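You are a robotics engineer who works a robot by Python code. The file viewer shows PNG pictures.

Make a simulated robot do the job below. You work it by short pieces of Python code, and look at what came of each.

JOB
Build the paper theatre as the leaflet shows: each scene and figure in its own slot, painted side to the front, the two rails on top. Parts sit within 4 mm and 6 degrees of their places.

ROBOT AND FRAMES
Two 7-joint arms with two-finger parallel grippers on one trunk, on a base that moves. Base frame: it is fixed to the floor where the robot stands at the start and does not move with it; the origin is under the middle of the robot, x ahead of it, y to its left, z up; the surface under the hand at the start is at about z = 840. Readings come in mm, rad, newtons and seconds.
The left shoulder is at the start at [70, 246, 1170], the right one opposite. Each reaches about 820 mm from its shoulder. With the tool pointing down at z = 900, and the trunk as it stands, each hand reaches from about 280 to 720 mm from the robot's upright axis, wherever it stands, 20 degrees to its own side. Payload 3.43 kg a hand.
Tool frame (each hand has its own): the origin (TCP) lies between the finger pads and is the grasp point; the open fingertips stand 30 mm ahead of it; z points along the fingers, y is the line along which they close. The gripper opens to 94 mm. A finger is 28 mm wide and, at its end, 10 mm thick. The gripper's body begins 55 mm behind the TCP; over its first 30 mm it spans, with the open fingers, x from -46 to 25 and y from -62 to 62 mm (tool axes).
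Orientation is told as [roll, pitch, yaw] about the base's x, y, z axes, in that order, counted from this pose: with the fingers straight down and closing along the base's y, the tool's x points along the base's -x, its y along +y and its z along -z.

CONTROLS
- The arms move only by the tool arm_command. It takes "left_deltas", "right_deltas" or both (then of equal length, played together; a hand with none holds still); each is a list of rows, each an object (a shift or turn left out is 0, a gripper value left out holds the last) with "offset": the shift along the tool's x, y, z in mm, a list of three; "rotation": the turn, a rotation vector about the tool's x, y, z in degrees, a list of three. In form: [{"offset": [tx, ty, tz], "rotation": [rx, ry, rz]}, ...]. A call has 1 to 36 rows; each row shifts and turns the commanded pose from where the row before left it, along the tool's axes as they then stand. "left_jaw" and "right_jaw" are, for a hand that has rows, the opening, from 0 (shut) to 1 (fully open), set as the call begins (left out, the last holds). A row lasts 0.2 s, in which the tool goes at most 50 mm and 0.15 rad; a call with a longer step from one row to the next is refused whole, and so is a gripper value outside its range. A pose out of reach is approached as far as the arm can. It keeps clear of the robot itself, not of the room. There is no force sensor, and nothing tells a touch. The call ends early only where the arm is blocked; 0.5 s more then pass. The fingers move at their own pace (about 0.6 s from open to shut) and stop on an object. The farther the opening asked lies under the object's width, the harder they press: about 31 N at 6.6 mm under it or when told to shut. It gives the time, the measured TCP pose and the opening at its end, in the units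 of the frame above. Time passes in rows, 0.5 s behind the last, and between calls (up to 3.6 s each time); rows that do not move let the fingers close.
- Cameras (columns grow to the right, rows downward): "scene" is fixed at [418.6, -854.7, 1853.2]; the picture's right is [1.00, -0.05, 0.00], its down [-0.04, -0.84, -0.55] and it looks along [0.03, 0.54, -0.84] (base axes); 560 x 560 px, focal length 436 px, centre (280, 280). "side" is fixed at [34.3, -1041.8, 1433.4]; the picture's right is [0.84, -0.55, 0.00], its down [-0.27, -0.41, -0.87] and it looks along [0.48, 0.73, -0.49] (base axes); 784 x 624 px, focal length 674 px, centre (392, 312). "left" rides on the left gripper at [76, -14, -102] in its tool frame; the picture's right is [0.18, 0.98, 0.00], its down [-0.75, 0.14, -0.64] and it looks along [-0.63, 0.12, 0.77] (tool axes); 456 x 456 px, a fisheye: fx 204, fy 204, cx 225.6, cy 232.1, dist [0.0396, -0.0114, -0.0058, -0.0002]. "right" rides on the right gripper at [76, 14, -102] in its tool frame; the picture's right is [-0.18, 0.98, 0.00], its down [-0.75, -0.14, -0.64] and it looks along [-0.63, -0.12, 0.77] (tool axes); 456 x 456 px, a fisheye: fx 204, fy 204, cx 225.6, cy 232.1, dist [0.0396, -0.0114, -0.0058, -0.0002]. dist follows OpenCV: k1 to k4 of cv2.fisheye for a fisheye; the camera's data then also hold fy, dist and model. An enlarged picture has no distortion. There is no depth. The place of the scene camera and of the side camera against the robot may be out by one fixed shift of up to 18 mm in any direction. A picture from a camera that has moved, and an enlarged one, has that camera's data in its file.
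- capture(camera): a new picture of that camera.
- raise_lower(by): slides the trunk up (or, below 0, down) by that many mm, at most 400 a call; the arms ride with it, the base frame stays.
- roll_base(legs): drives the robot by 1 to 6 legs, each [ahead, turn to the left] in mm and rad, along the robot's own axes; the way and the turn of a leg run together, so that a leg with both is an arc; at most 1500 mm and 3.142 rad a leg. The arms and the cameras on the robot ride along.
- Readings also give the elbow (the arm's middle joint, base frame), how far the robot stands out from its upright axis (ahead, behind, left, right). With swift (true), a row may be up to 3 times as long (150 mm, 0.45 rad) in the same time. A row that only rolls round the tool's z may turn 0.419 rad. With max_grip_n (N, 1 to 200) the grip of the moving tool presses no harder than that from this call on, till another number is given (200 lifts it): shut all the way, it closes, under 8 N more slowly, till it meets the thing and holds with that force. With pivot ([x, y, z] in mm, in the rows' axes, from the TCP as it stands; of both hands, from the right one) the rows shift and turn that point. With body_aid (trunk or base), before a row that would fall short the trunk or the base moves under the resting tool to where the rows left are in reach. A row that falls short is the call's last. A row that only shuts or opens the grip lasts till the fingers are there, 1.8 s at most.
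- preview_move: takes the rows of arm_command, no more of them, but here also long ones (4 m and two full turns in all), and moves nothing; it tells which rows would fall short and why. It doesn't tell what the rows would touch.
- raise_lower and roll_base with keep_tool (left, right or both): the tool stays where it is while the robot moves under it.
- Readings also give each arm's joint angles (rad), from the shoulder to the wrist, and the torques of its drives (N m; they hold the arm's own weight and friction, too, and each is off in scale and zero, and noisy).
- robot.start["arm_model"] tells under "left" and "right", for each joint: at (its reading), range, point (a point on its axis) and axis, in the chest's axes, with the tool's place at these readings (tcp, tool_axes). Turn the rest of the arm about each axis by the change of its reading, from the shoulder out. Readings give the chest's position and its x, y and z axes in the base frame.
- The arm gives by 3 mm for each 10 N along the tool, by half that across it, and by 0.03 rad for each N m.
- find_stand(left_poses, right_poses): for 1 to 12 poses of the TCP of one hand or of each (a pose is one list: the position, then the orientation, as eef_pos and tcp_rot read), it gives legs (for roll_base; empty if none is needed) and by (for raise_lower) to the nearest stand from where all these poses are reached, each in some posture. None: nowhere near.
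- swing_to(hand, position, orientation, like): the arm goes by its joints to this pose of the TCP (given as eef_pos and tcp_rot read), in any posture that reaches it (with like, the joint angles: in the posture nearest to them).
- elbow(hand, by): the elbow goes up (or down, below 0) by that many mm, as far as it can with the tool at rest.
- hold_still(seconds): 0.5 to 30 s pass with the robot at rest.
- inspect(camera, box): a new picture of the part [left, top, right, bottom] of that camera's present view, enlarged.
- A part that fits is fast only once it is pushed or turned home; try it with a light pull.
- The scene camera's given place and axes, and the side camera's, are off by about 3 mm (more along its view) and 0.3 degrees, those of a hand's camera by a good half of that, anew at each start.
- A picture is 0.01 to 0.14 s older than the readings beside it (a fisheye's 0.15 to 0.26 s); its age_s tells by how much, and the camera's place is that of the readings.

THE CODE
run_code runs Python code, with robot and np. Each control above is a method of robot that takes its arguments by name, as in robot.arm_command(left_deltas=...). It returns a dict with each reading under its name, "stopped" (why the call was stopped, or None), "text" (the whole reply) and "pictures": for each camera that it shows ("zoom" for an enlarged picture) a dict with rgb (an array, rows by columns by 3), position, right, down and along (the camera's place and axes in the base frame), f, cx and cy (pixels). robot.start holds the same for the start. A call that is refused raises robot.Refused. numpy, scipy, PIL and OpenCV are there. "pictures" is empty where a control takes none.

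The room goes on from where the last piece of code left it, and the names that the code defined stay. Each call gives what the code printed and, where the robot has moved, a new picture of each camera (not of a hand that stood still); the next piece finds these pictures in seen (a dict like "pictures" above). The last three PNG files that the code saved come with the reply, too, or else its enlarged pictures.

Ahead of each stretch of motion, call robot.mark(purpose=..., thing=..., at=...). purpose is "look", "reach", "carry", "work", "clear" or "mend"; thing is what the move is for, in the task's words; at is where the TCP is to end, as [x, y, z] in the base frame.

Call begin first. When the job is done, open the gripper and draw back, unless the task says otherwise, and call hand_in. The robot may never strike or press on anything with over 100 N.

Request:
begin()

```text
The code runs in /workdir/runs/start0.
clock: 0.0
left_eef_pos: [438.6, 401.4, 1157.6]
left_tcp_rot: [-0.001, 0.001, 0.0]
left_finger_gap: 94.2
left_joint angles: [2.906, -0.091, -0.511, 1.796, 0.609, -1.405, -0.162]
left_joint torques: [10.12, -2.8, -1.45, -8.02, 0.14, -0.02, -0.11]
left_elbow: [164.2, 237.3, 1447.0]
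right_eef_pos: [356.9, -38.4, 1145.8]
right_tcp_rot: [0.001, 0.0, -0.002]
right_finger_gap: 94.2
right_joint angles: [2.471, 0.471, 1.211, 1.991, 1.84, 1.662, -2.344]
right_joint torques: [11.44, 1.72, 5.29, -4.79, 0.07, 0.11, 0.06]
right_elbow: [246.4, -351.4, 1375.2]
trunk travel left (down, up): [-750.0, 90.0]
robot x, y, heading: [4.3, -0.7, -0.003]
stands out: [484.0, 272.0, 463.0, 421.0]
chest position: [-0.0, -0.6, 1170.6]
chest axes: [[1.0, 0.0, -0.0001], [0.0, 1.0, -0.0001], [0.0001, 0.0001, 1.0]]
at 0 s; pictures: scene, right, left, side
```

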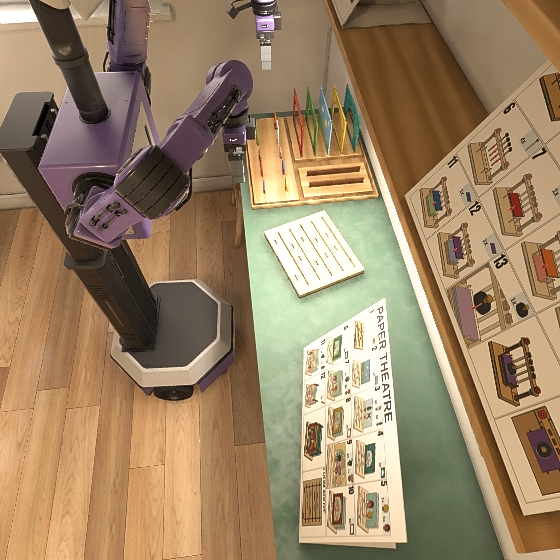

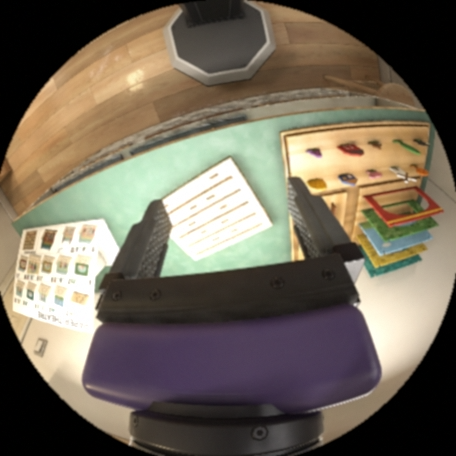

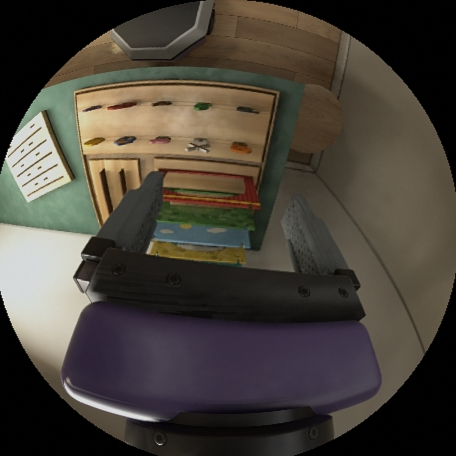

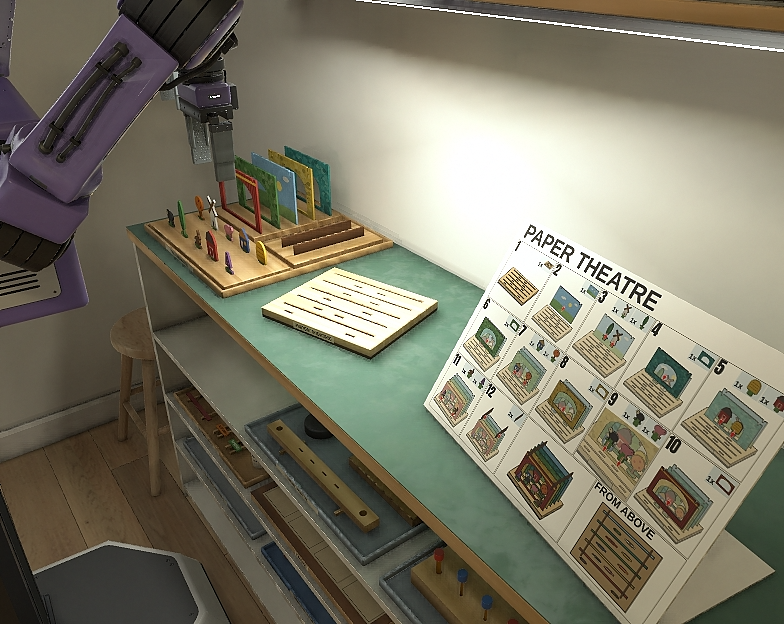

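```python
from PIL import Image
import cv2
def sv(p,name,s=1):
    im=Image.fromarray(p['rgb']) if isinstance(p,dict) else Image.fromarray(p)
    if s!=1: im=im.resize((int(im.width*s),int(im.height*s)),Image.LANCZOS)
    im.save(name)
r=robot.inspect(camera='side',box=[420,215,784,624])
print(r['text']); p=r['pictures']['zoom']; print(p['rgb'].shape,{k:v for k,v in p.items() if k!='rgb'})
sv(p,'a.png')
print(robot.start.keys()); print(robot.start['arm_model'])
```

```text
1.53 times; it has an f, cx and cy of its own
(624, 784, 3) {'position': array([   34.3, -1041.8,  1433.4]), 'right': array([ 0.838 , -0.5456,  0.    ]), 'down': array([-0.2663, -0.4089, -0.8729]), 'along': array([ 0.4763,  0.7315, -0.488 ]), 'f': 1028.9, 'cx': 185.9, 'cy': 148.0, 'age_s': 0.097}
dict_keys(['stopped', 'text', 'clock', 'left_eef_pos', 'left_tcp_rot', 'left_finger_gap', 'left_joint angles', 'left_joint torques', 'left_elbow', 'right_eef_pos', 'right_tcp_rot', 'right_finger_gap', 'right_joint angles', 'right_joint torques', 'right_elbow', 'trunk travel left (down, up)', 'robot x, y, heading', 'stands out', 'chest position', 'chest axes', 'pictures', 'arm_model'])
{'left': {'at': [2.90528, -0.09111, -0.51086, 1.79664, 0.60877, -1.40499, -0.16249], 'range': [[-1.15192, 2.96706], [-0.40143, 2.56563], [-2.56563, 2.56563], [0.03491, 2.51327], [-2.86234, 2.86234], [-2.86234, 2.86234], [-3.00197, 3.00197]], 'point': [[69.9, 177.0, 0.1], [69.9, 246.2, 0.1], [90.1, 238.3, 84.2], [162.8, 234.3, 275.7], [259.2, 287.9, 262.6], [437.6, 400.4, 177.6], [437.7, 400.4, 122.6]], 'axis': [[0.0, -1.0, -0.0001], [-0.9722, 0.0, 0.234], [-0.2331, 0.091, -0.9682], [-0.4568, 0.8687, 0.1916], [-0.7845, -0.4949, 0.3736], [0.1398, -0.8546, 0.5002], [-0.0003, 0.0, 1.0]], 'slides': [False, False, False, False, False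, False, False], 'tcp': [437.7, 400.4, -12.4], 'tool_axes': [[-1.0, 0.0002, -0.0003], [0.0002, 1.0, 0.0], [0.0003, 0.0, -1.0]]}, 'right': {'at': [2.47208, 0.47054, 1.21143, 1.99142, 1.83888, 1.66225, -2.34485], 'range': [[-1.15192, 2.96706], [-0.40143, 2.56563], [-2.56563, 2.56563], [0.03491, 2.51327], [-2.86234, 2.86234], [-2.86234, 2.86234], [-3.00197, 3.00197]], 'point': [[69.9, -177.1, 0.1], [69.9, -246.4, 0.1], [117.9, -285.7, 60.8], [246.0, -352.9, 205.8], [296.0, -253.7, 206.8], [356.6, -38.4, 165.7], [356.6, -38.3, 110.7]], 'axis': [[0.0, -1.0, -0.0001], [0.7842, 0.0, -0.6206], [0.5531, -0.4534, 0.6989], [-0.6351, 0.3134, 0.706], [0.2663, 0.9468, -0.1808], [-0.6179, 0.6065, -0.5003], [0.0009, 0.0007, -1.0]], 'slides': [False, False, False, False, False, False, False], 'tcp': [356.8, -38.2, -24.3], 'tool_axes': [[-1.0, 0.0015, -0.0009], [0.0015, 1.0, 0.0007], [0.0009, 0.0007, -1.0]]}}
at 0 s; pictures: a.png
```

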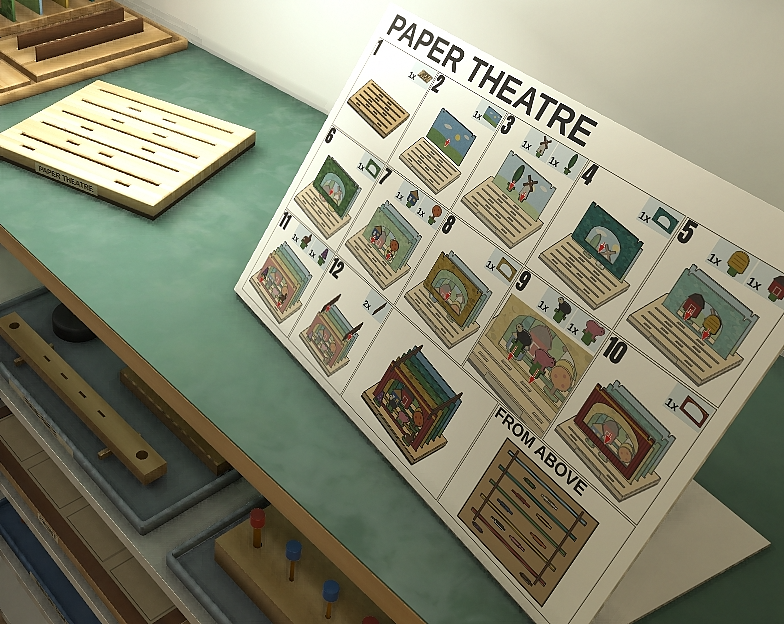

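```python
def camK(p):
    return np.array([[p['f'],0,p['cx']],[0,p['f'],p['cy']],[0,0,1.]])
def camR(p): return np.array([p['right'],p['down'],p['along']])
def proj(p,X):
    X=np.atleast_2d(np.array(X,float)); c=(X-p['position'])@camR(p).T
    if 'dist' in p and p.get('dist') is not None and p.get('model','')!='' and np.any(np.array(p['dist'])!=0):
        r=np.hypot(c[:,0],c[:,1]); th=np.arctan2(r,c[:,2]); k=p['dist']
        td=th*(1+k[0]*th**2+k[1]*th**4+k[2]*th**6+k[3]*th**8)
        s=td/np.maximum(r,1e-9)
        return np.stack([p['f']*c[:,0]*s+p['cx'],p.get('fy',p['f'])*c[:,1]*s+p['cy']],1)
    return np.stack([p['f']*c[:,0]/c[:,2]+p['cx'],p['f']*c[:,1]/c[:,2]+p['cy']],1)
def ray(p,uv):
    u,v=uv
    if p.get('dist') is not None and np.any(np.array(p['dist'])!=0):
        x=(u-p['cx'])/p['f']; y=(v-p['cy'])/p.get('fy',p['f']); td=np.hypot(x,y); th=td; k=p['dist']
        for _ in range(20):
            th=td/(1+k[0]*th**2+k[1]*th**4+k[2]*th**6+k[3]*th**8)
        d=np.array([np.sin(th)*x/max(td,1e-9),np.sin(th)*y/max(td,1e-9),np.cos(th)])
    else:
        d=np.array([(u-p['cx'])/p['f'],(v-p['cy'])/p['f'],1.])
    d=d@camR(p); return d/np.linalg.norm(d)
def onz(p,uv,z):
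    d=ray(p,uv); o=np.array(p['position'],float); return o+d*(z-o[2])/d[2]
def tri(obs):
    A=np.zeros((3,3)); b=np.zeros(3)
    for p,uv in obs:
        d=ray(p,uv); M=np.eye(3)-np.outer(d,d); A+=M; b+=M@p['position']
    X=np.linalg.solve(A,b)
    return X,[float(np.linalg.norm(np.cross(ray(p,uv),X-p['position']))) for p,uv in obs]
S0=robot.start['pictures']
for k in S0: print(k,{a:b for a,b in S0[k].items() if a!='rgb'})
def zoom(cam,box): return robot.inspect(camera=cam,box=[float(b) for b in box])['pictures']['zoom']
# leaflet plane
for a,b in [((528,224),(385,298)),((424,405),(304,333))]:
    print(tri([(S0['side'],a),(S0['scene'],b)]))
for uv in [(299,543),(304,333)]: print(onz(S0['scene'],uv,840))
```

```text
scene {'position': array([ 418.6, -854.7, 1853.2]), 'right': array([ 0.9987, -0.0515,  0.    ]), 'down': array([-0.0431, -0.8369, -0.5456]), 'along': array([ 0.0281,  0.5449, -0.8381]), 'f': 436.2, 'cx': 280.0, 'cy': 280.0, 'age_s': 0.076}
right {'position': array([ 280.4,  -24.6, 1248.4]), 'right': array([0.1848, 0.9827, 0.0021]), 'down': array([ 0.7534, -0.1431,  0.6418]), 'along': array([ 0.631 , -0.1171, -0.7669]), 'f': 204.0, 'cx': 225.6, 'cy': 232.1, 'fy': 204.0, 'dist': array([ 0.0396, -0.0114, -0.0058, -0.0002]), 'model': 'fisheye', 'age_s': 0.197}
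left {'position': array([ 360.5,  386.4, 1259.4]), 'right': array([-0.1842,  0.9828,  0.    ]), 'down': array([0.7544, 0.1414, 0.641 ]), 'along': array([ 0.63  ,  0.1181, -0.7675]), 'f': 204.0, 'cx': 225.6, 'cy': 232.1, 'fy': 204.0, 'dist': array([ 0.0396, -0.0114, -0.0058, -0.0002]), 'model': 'fisheye', 'age_s': 0.219}
side {'position': array([   34.3, -1041.8,  1433.4]), 'right': array([ 0.838 , -0.5456,  0.    ]), 'down': array([-0.2663, -0.4089, -0.8729]), 'along': array([ 0.4763,  0.7315, -0.488 ]), 'f': 674.4, 'cx': 392.0, 'cy': 312.0, 'age_s': 0.097}
(array([ 657.50110108, -417.23312332, 1090.1607484 ]), [4.519017756761187, 4.51901775676113])
(array([ 517.49475566, -362.25262308,  812.63317518]), [16.135019399582145, 16.135019399582056])
[ 458.20120084 -821.65687817  840.        ]
[ 505.77388506 -361.33807311  840.        ]
at 0 s; pictures: none, as the robot has not moved
```

```python
def mosaic(cam,O,U,V,w,h,ppm,tile=None):
    """ortho image of the plane O+u*U+v*V from enlarged tiles"""
    p0=S0[cam]; H,W=p0['rgb'].shape[:2]
    uu,vv=np.meshgrid(np.arange(int(w*ppm))/ppm,np.arange(int(h*ppm))/ppm)
    P=(np.array(O)+uu[...,None]*np.array(U)+vv[...,None]*np.array(V)).reshape(-1,3)
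    q=proj(p0,P); out=np.zeros((len(P),3),np.uint8)
    tw,th=W/6,H/6
    x0,y0=max(q[:,0].min(),0),max(q[:,1].min(),0); x1,y1=min(q[:,0].max(),W),min(q[:,1].max(),H)
    for x in np.arange(x0-3,x1,tw-8):
        for y in np.arange(y0-3,y1,th-8):
            xx=min(max(x,0),W-tw); yy=min(max(y,0),H-th)
            m=(q[:,0]>=xx+2)&(q[:,0]<xx+tw-2)&(q[:,1]>=yy+2)&(q[:,1]<yy+th-2)
            if not m.any(): continue
            z=zoom(cam,[xx,yy,xx+tw,yy+th])
            qq=proj(z,P).astype(np.float32).reshape(uu.shape+(2,))
            im=cv2.remap(z['rgb'],qq[...,0],qq[...,1],cv2.INTER_CUBIC).reshape(-1,3)
            out[m]=im[m]
    return out.reshape(uu.shape+(3,))
BL=np.array([506,-361,840.]);BR=np.array([458,-822,840.]);TL=np.array([657,-417,1090.])
U=(BR-BL)/np.linalg.norm(BR-BL); V=BL-TL; V-=U*(V@U); V/=np.linalg.norm(V)
O=BL-V*320-U*30
LS=mosaic('side',O,U,V,540,350,4); LC=mosaic('scene',O,U,V,540,350,4)
sv(LS,'a.png',0.7); sv(LC,'b.png',0.7)
```

```text
at 0 s; pictures: a.png, b.png
```

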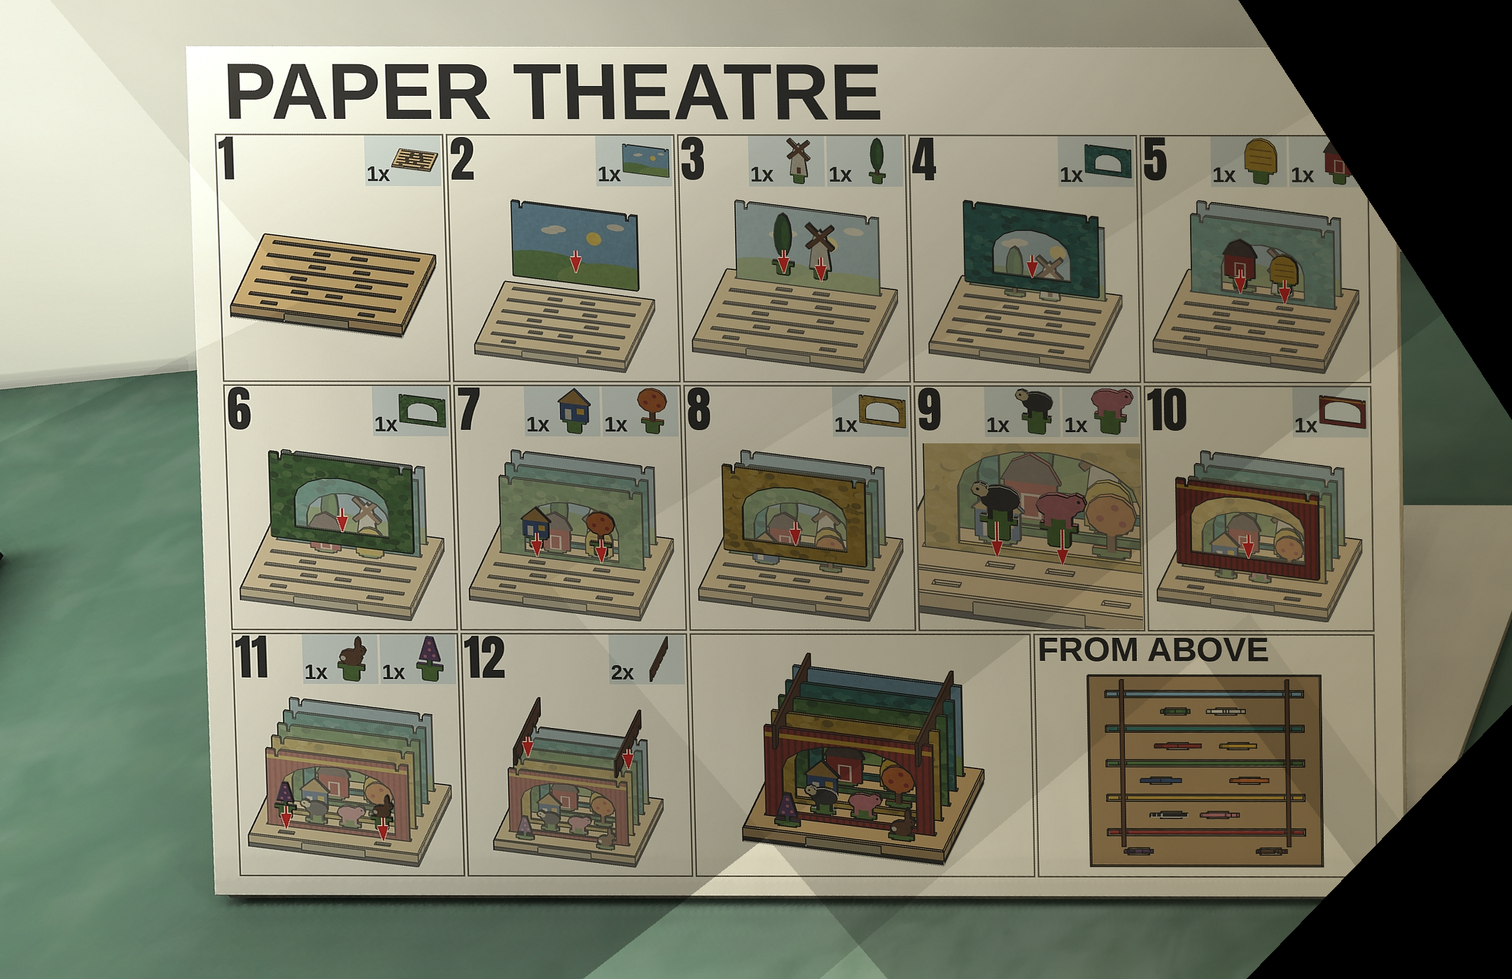

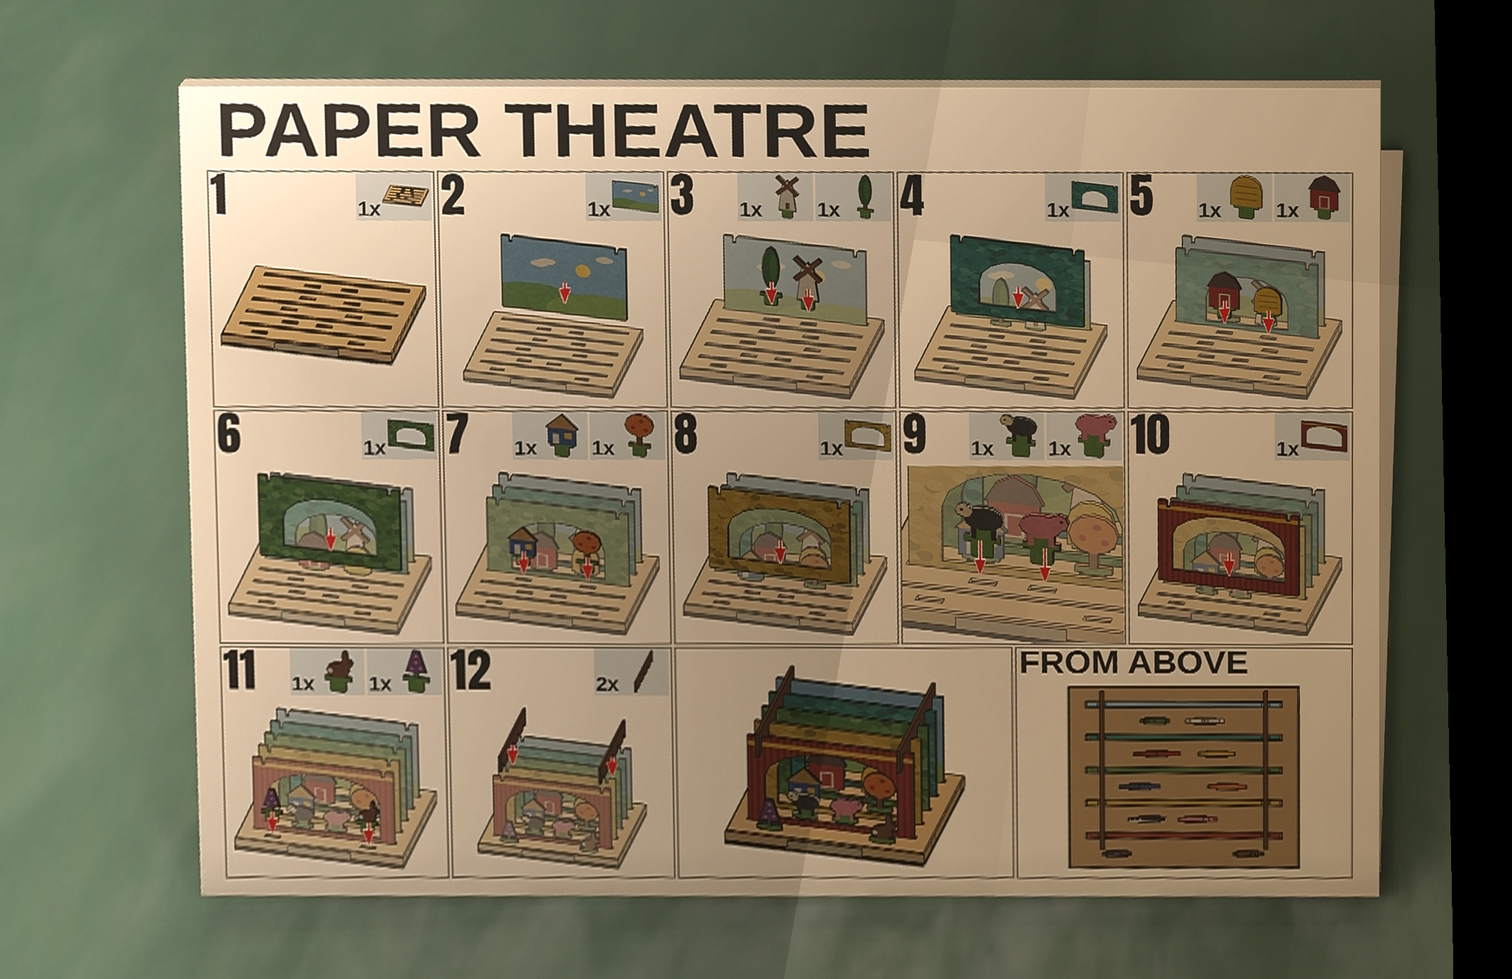

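```python
def crop(im,box,s,name):
    a=im[int(box[1]):int(box[3]),int(box[0]):int(box[2])]
    sv(np.ascontiguousarray(a),name,s)
k=1/0.7
crop(LS,[690*k,630*k,1380*k,885*k],1.6,'a.png')
crop(LS,[220*k,630*k,700*k,885*k],2.2,'b.png')
crop(LS,[680*k,380*k,1380*k,635*k],1.6,'c.png')
```

```text
at 0 s; pictures: a.png, b.png, c.png
```

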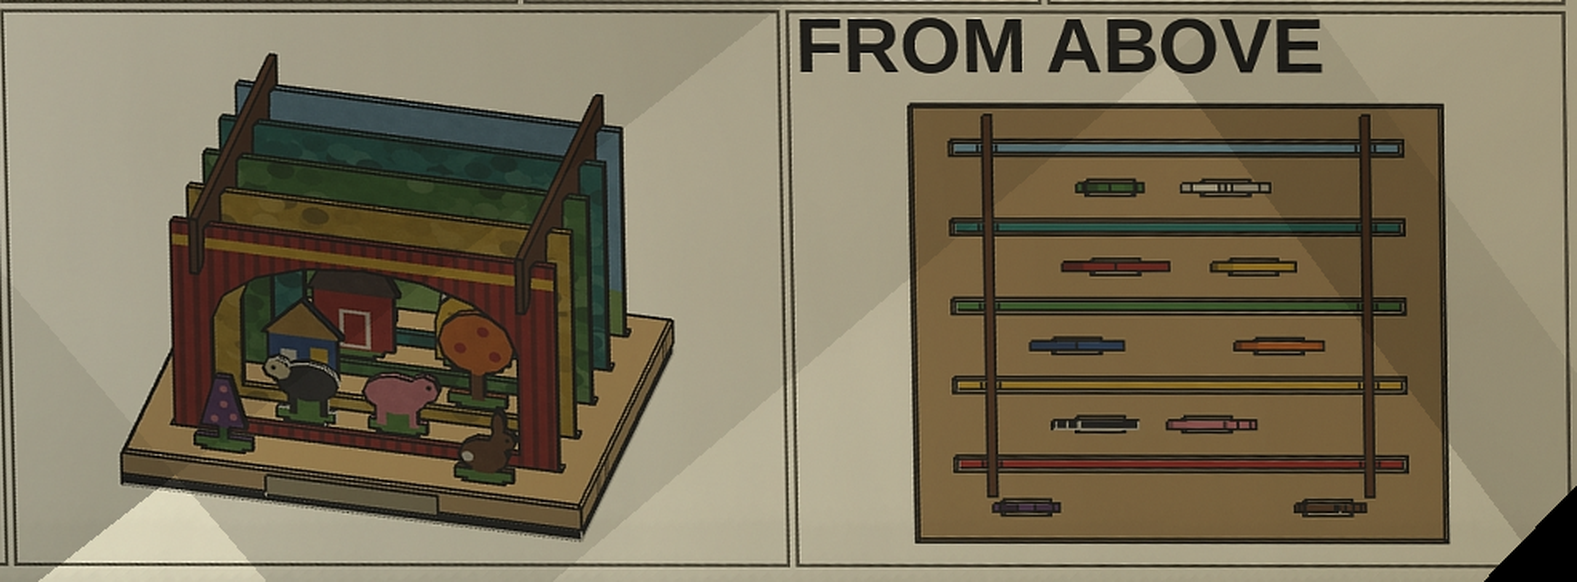

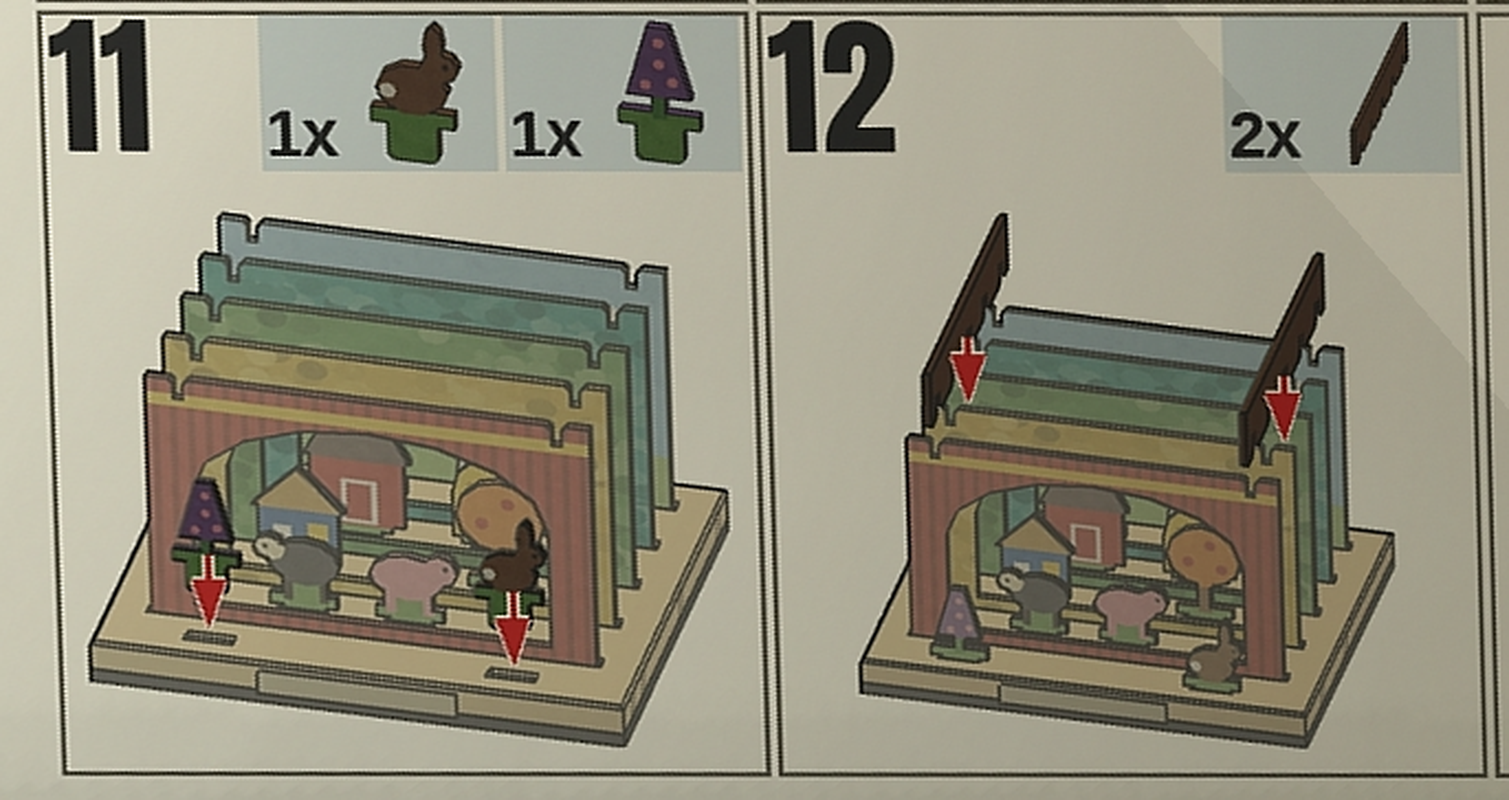

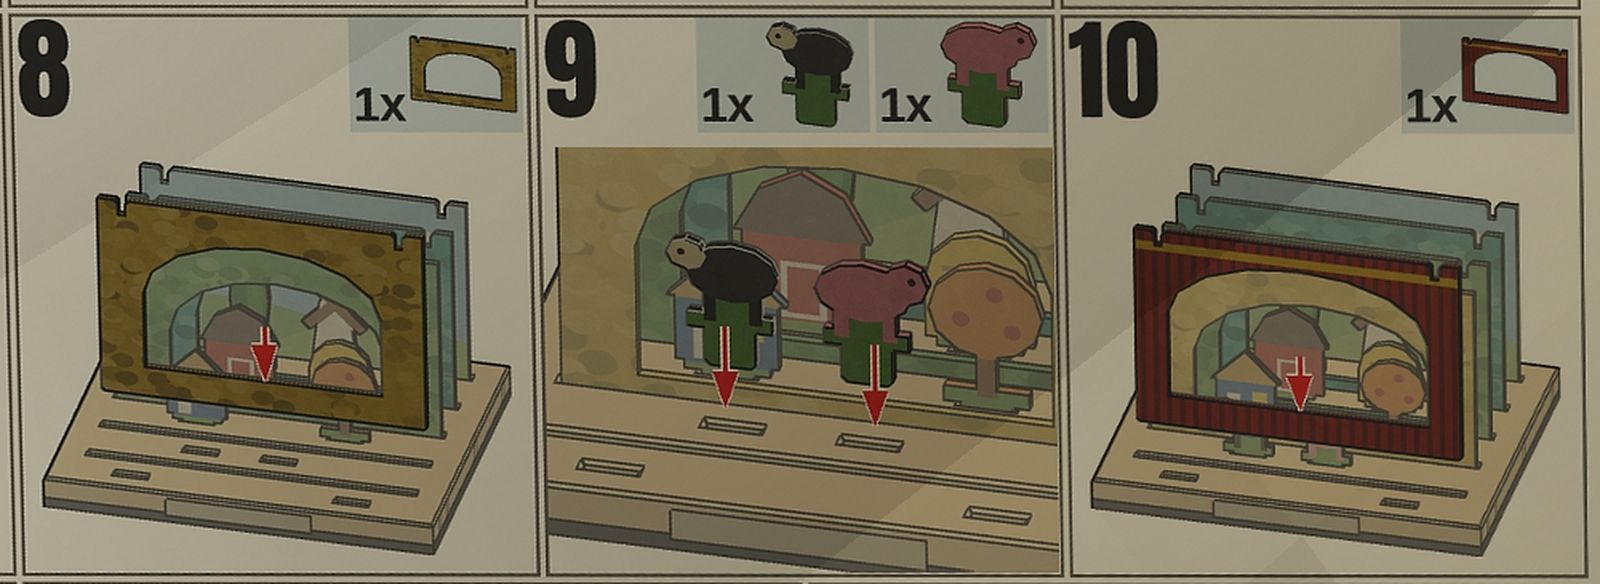

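```python
a=zoom('side',[135,135,405,310]); sv(a,'a.png',1.5)
b=zoom('scene',[240,75,385,220]); sv(b,'b.png',2)
c=zoom('side',[250,255,450,365]); sv(c,'c.png',1.5)
```

```text
at 0 s; pictures: a.png, b.png, c.png
```

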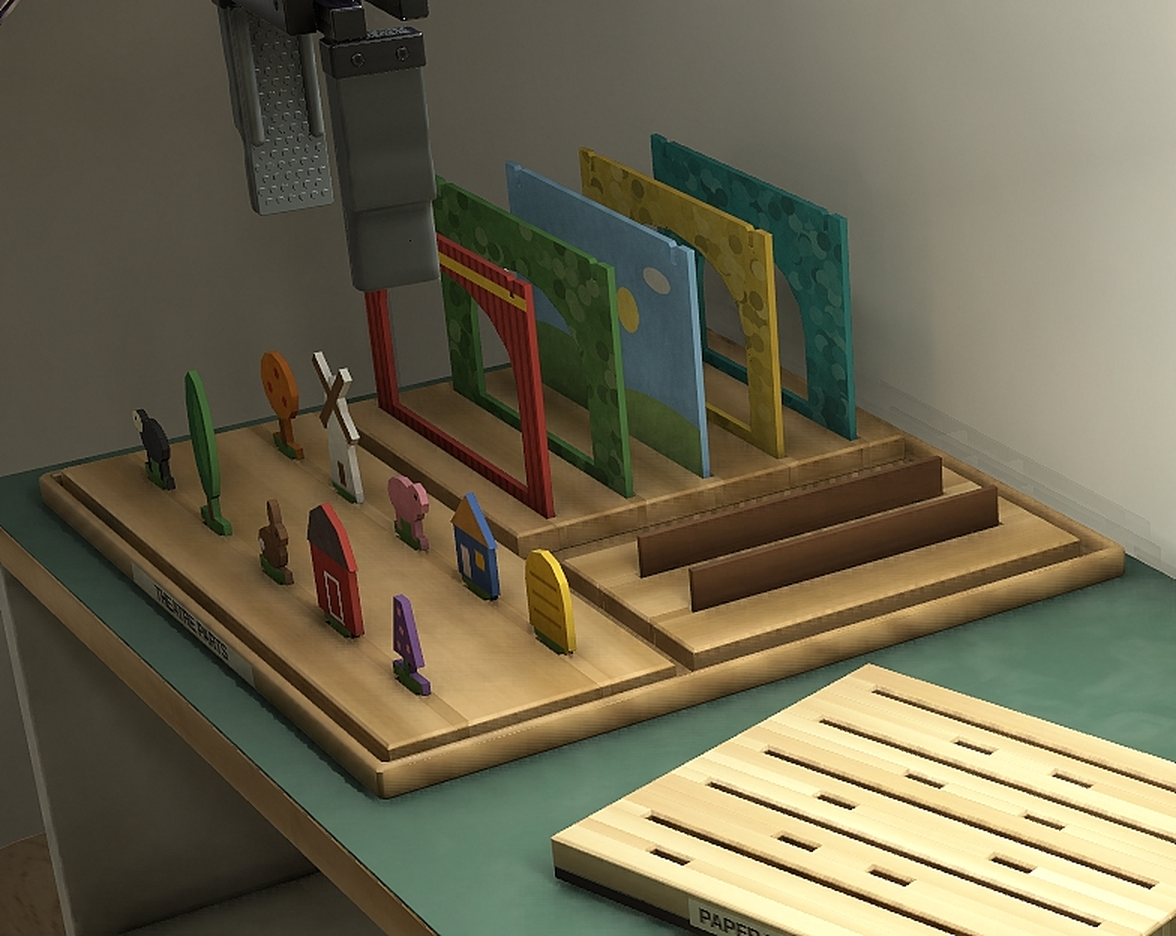

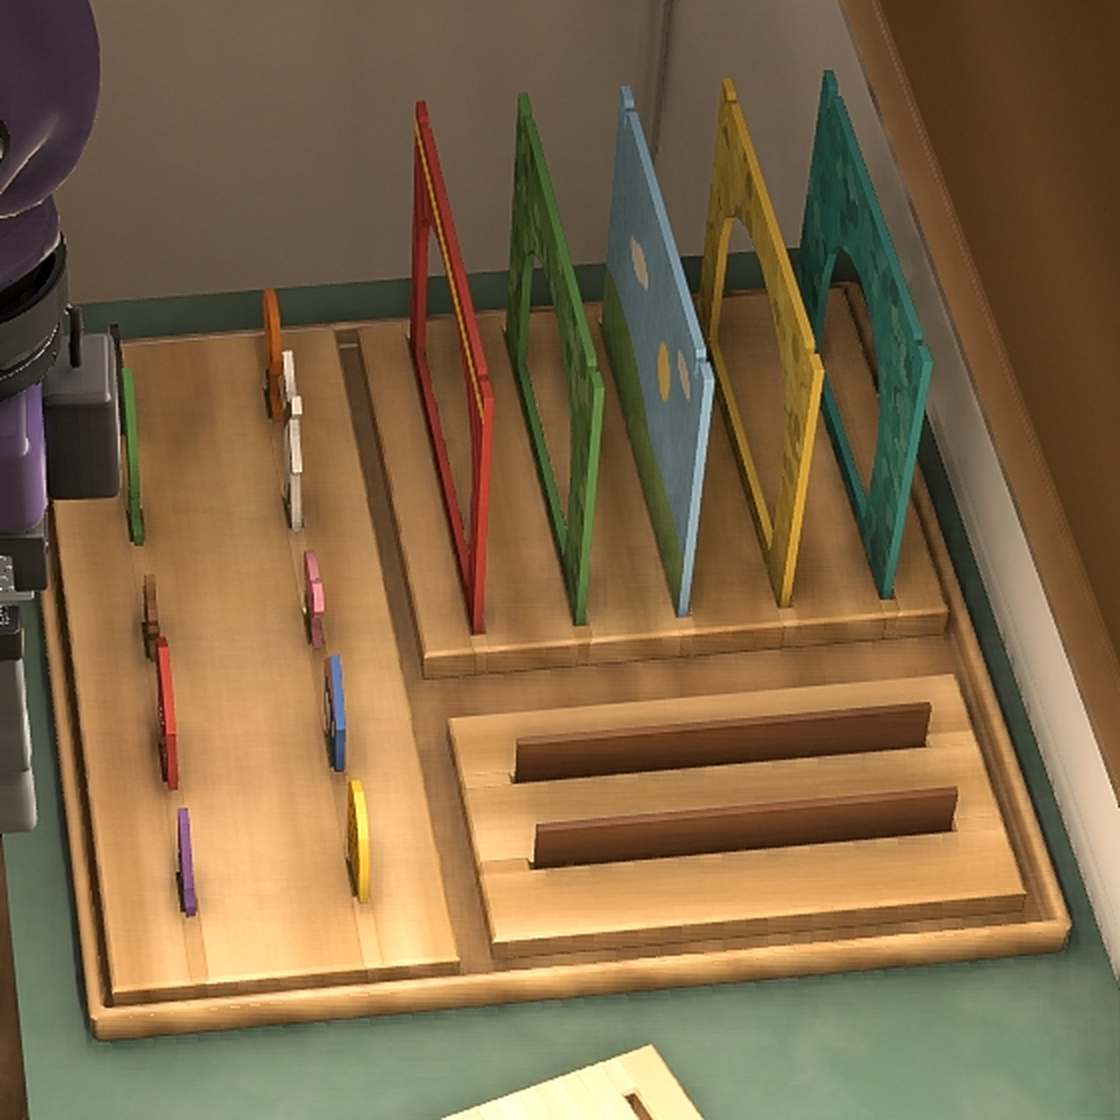

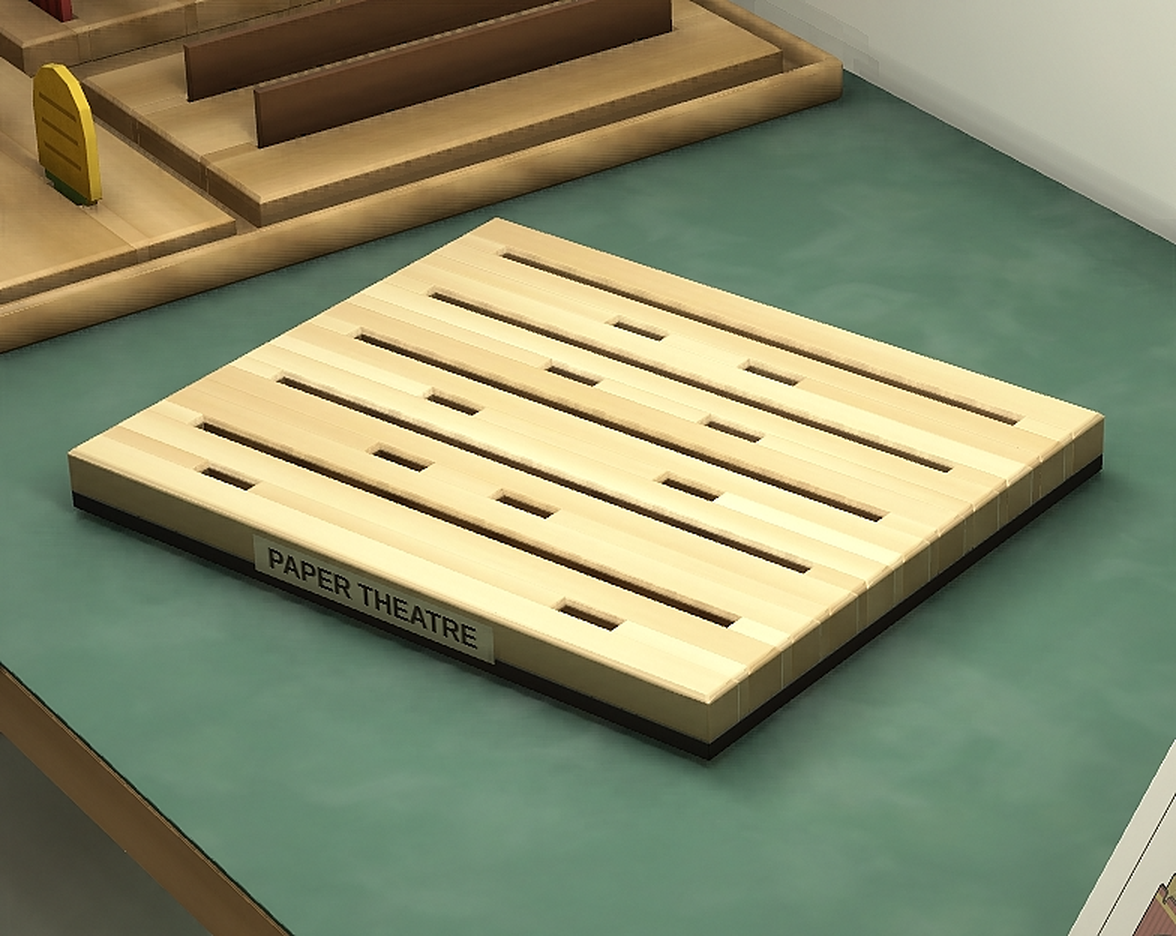

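```python
Z={}
Z['r_base']=zoom('right',[155,145,280,270]); sv(Z['r_base'],'a.png',2.4)
Z['r_tray']=zoom('right',[270,105,450,285]); sv(Z['r_tray'],'b.png',2.4)
Z['l_tray']=zoom('left',[70,70,290,290]); sv(Z['l_tray'],'c.png',2.4)
for k in Z: print(k,Z[k]['rgb'].shape,{a:b for a,b in Z[k].items() if a!='rgb'})
```

```text
r_base (456, 456, 3) {'position': array([ 280.4,  -24.6, 1248.4]), 'right': array([0.1848, 0.9827, 0.0021]), 'down': array([ 0.7534, -0.1431,  0.6418]), 'along': array([ 0.631 , -0.1171, -0.7669]), 'f': 681.1, 'cx': 259.2, 'cy': 321.5, 'age_s': 0.197}
r_tray (456, 456, 3) {'position': array([ 280.4,  -24.6, 1248.4]), 'right': array([0.1848, 0.9827, 0.0021]), 'down': array([ 0.7534, -0.1431,  0.6418]), 'along': array([ 0.631 , -0.1171, -0.7669]), 'f': 175.1, 'cx': 80.3, 'cy': 375.4, 'age_s': 0.197}
l_tray (456, 456, 3) {'position': array([ 360.5,  386.4, 1259.4]), 'right': array([-0.1842,  0.9828,  0.    ]), 'down': array([0.7544, 0.1414, 0.641 ]), 'along': array([ 0.63  ,  0.1181, -0.7675]), 'f': 267.8, 'cx': 345.8, 'cy': 360.0, 'age_s': 0.219}
at 0 s; pictures: a.png, b.png, c.png
```

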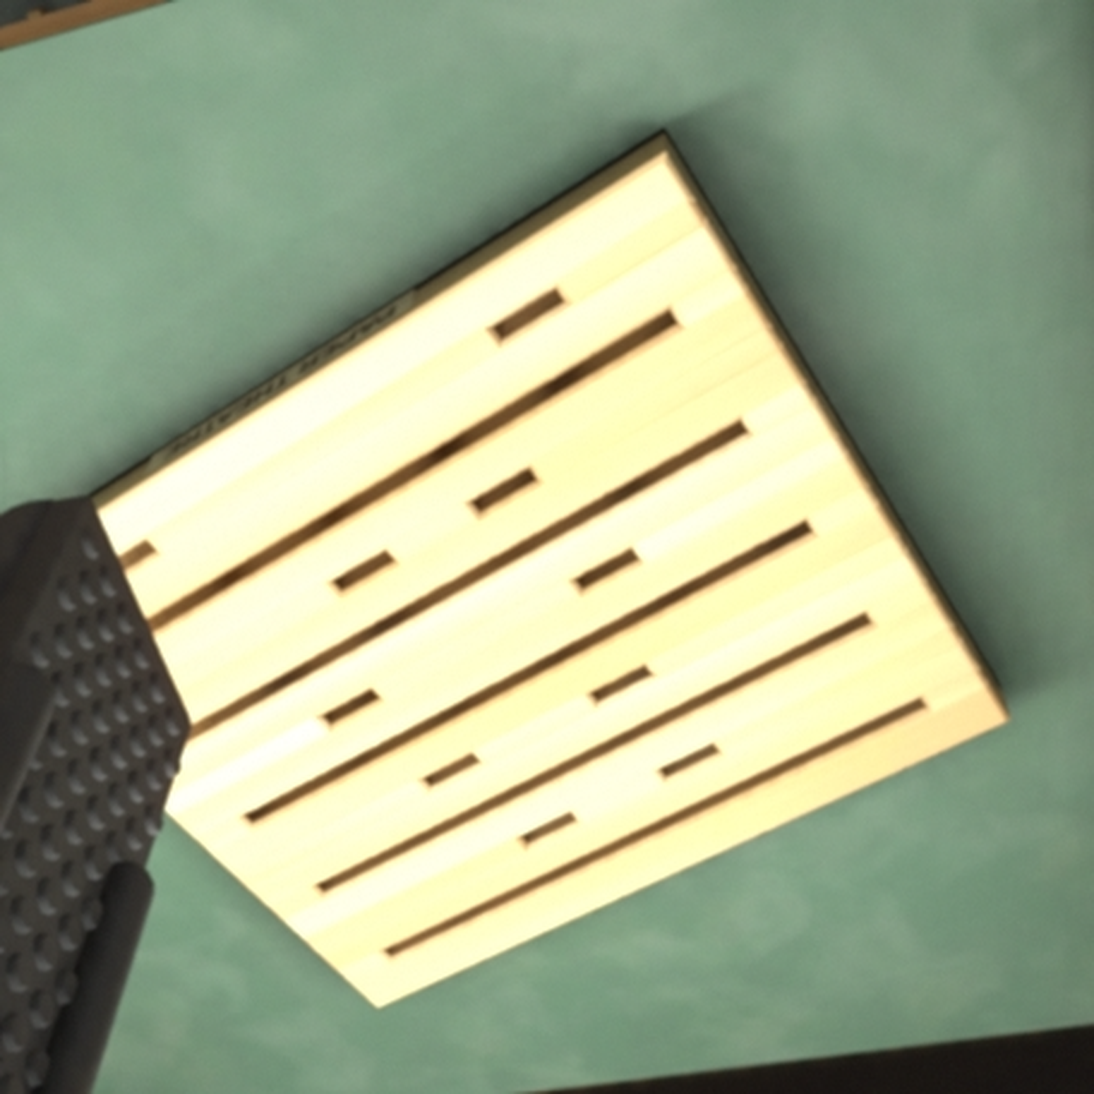

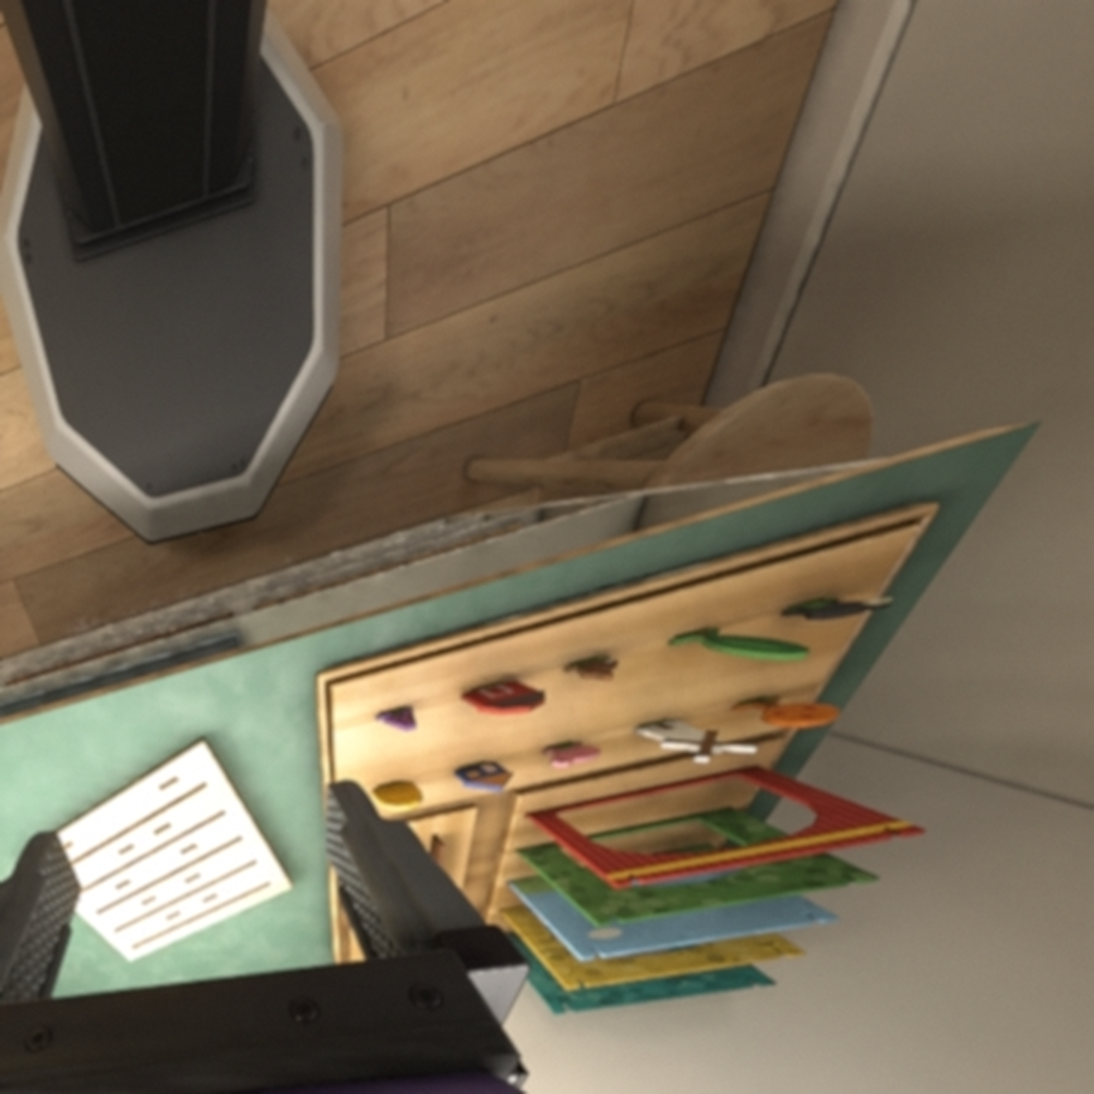

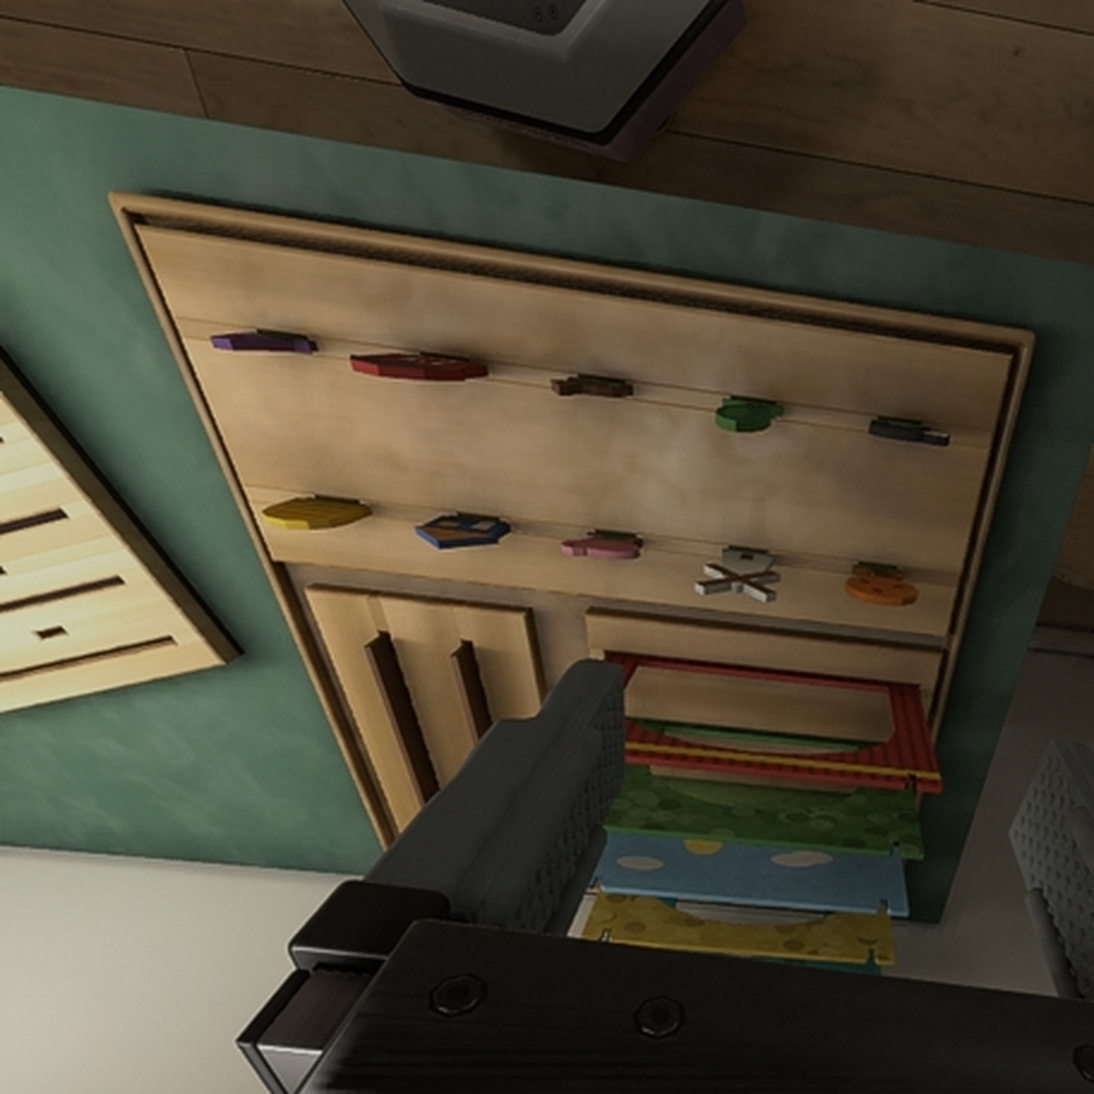

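```python
Z['s_base']=c; Z['s_tray']=a; Z['c_tray']=b
Z['c_base']=zoom('scene',[258,195,370,307]); sv(Z['c_base'],'a.png',2)
for n,r_,s_ in [('FL',(665,152),(68,454)),('BL',(1008,720),(498,218)),('BR',(379,1008),(1103,415))]:
    print(n,tri([(Z['r_base'],np.array(r_)/2.4),(c,np.array(s_)/1.5)]))
Z['l_base']=zoom('left',[0,105,100,205]); sv(Z['l_base'],'b.png',2.4)
print({a:b for a,b in Z['l_base'].items() if a!='rgb'})
```

```text
FL (array([413.8023025 , -38.58502585, 857.59050438]), [2.0295214047131602, 2.029521404713095])
BL (array([600.78748124,  34.51182619, 858.75148022]), [1.5359643847012512, 1.5359643847011444])
BR (array([ 689.7165025 , -188.20759747,  858.18546653]), [2.0158943309281483, 2.0158943309283432])
{'position': array([ 360.5,  386.4, 1259.4]), 'right': array([-0.1842,  0.9828,  0.    ]), 'down': array([0.7544, 0.1414, 0.641 ]), 'along': array([ 0.63  ,  0.1181, -0.7675]), 'f': 228.7, 'cx': 490.4, 'cy': 490.4, 'age_s': 0.219}
at 0 s; pictures: a.png, b.png
```

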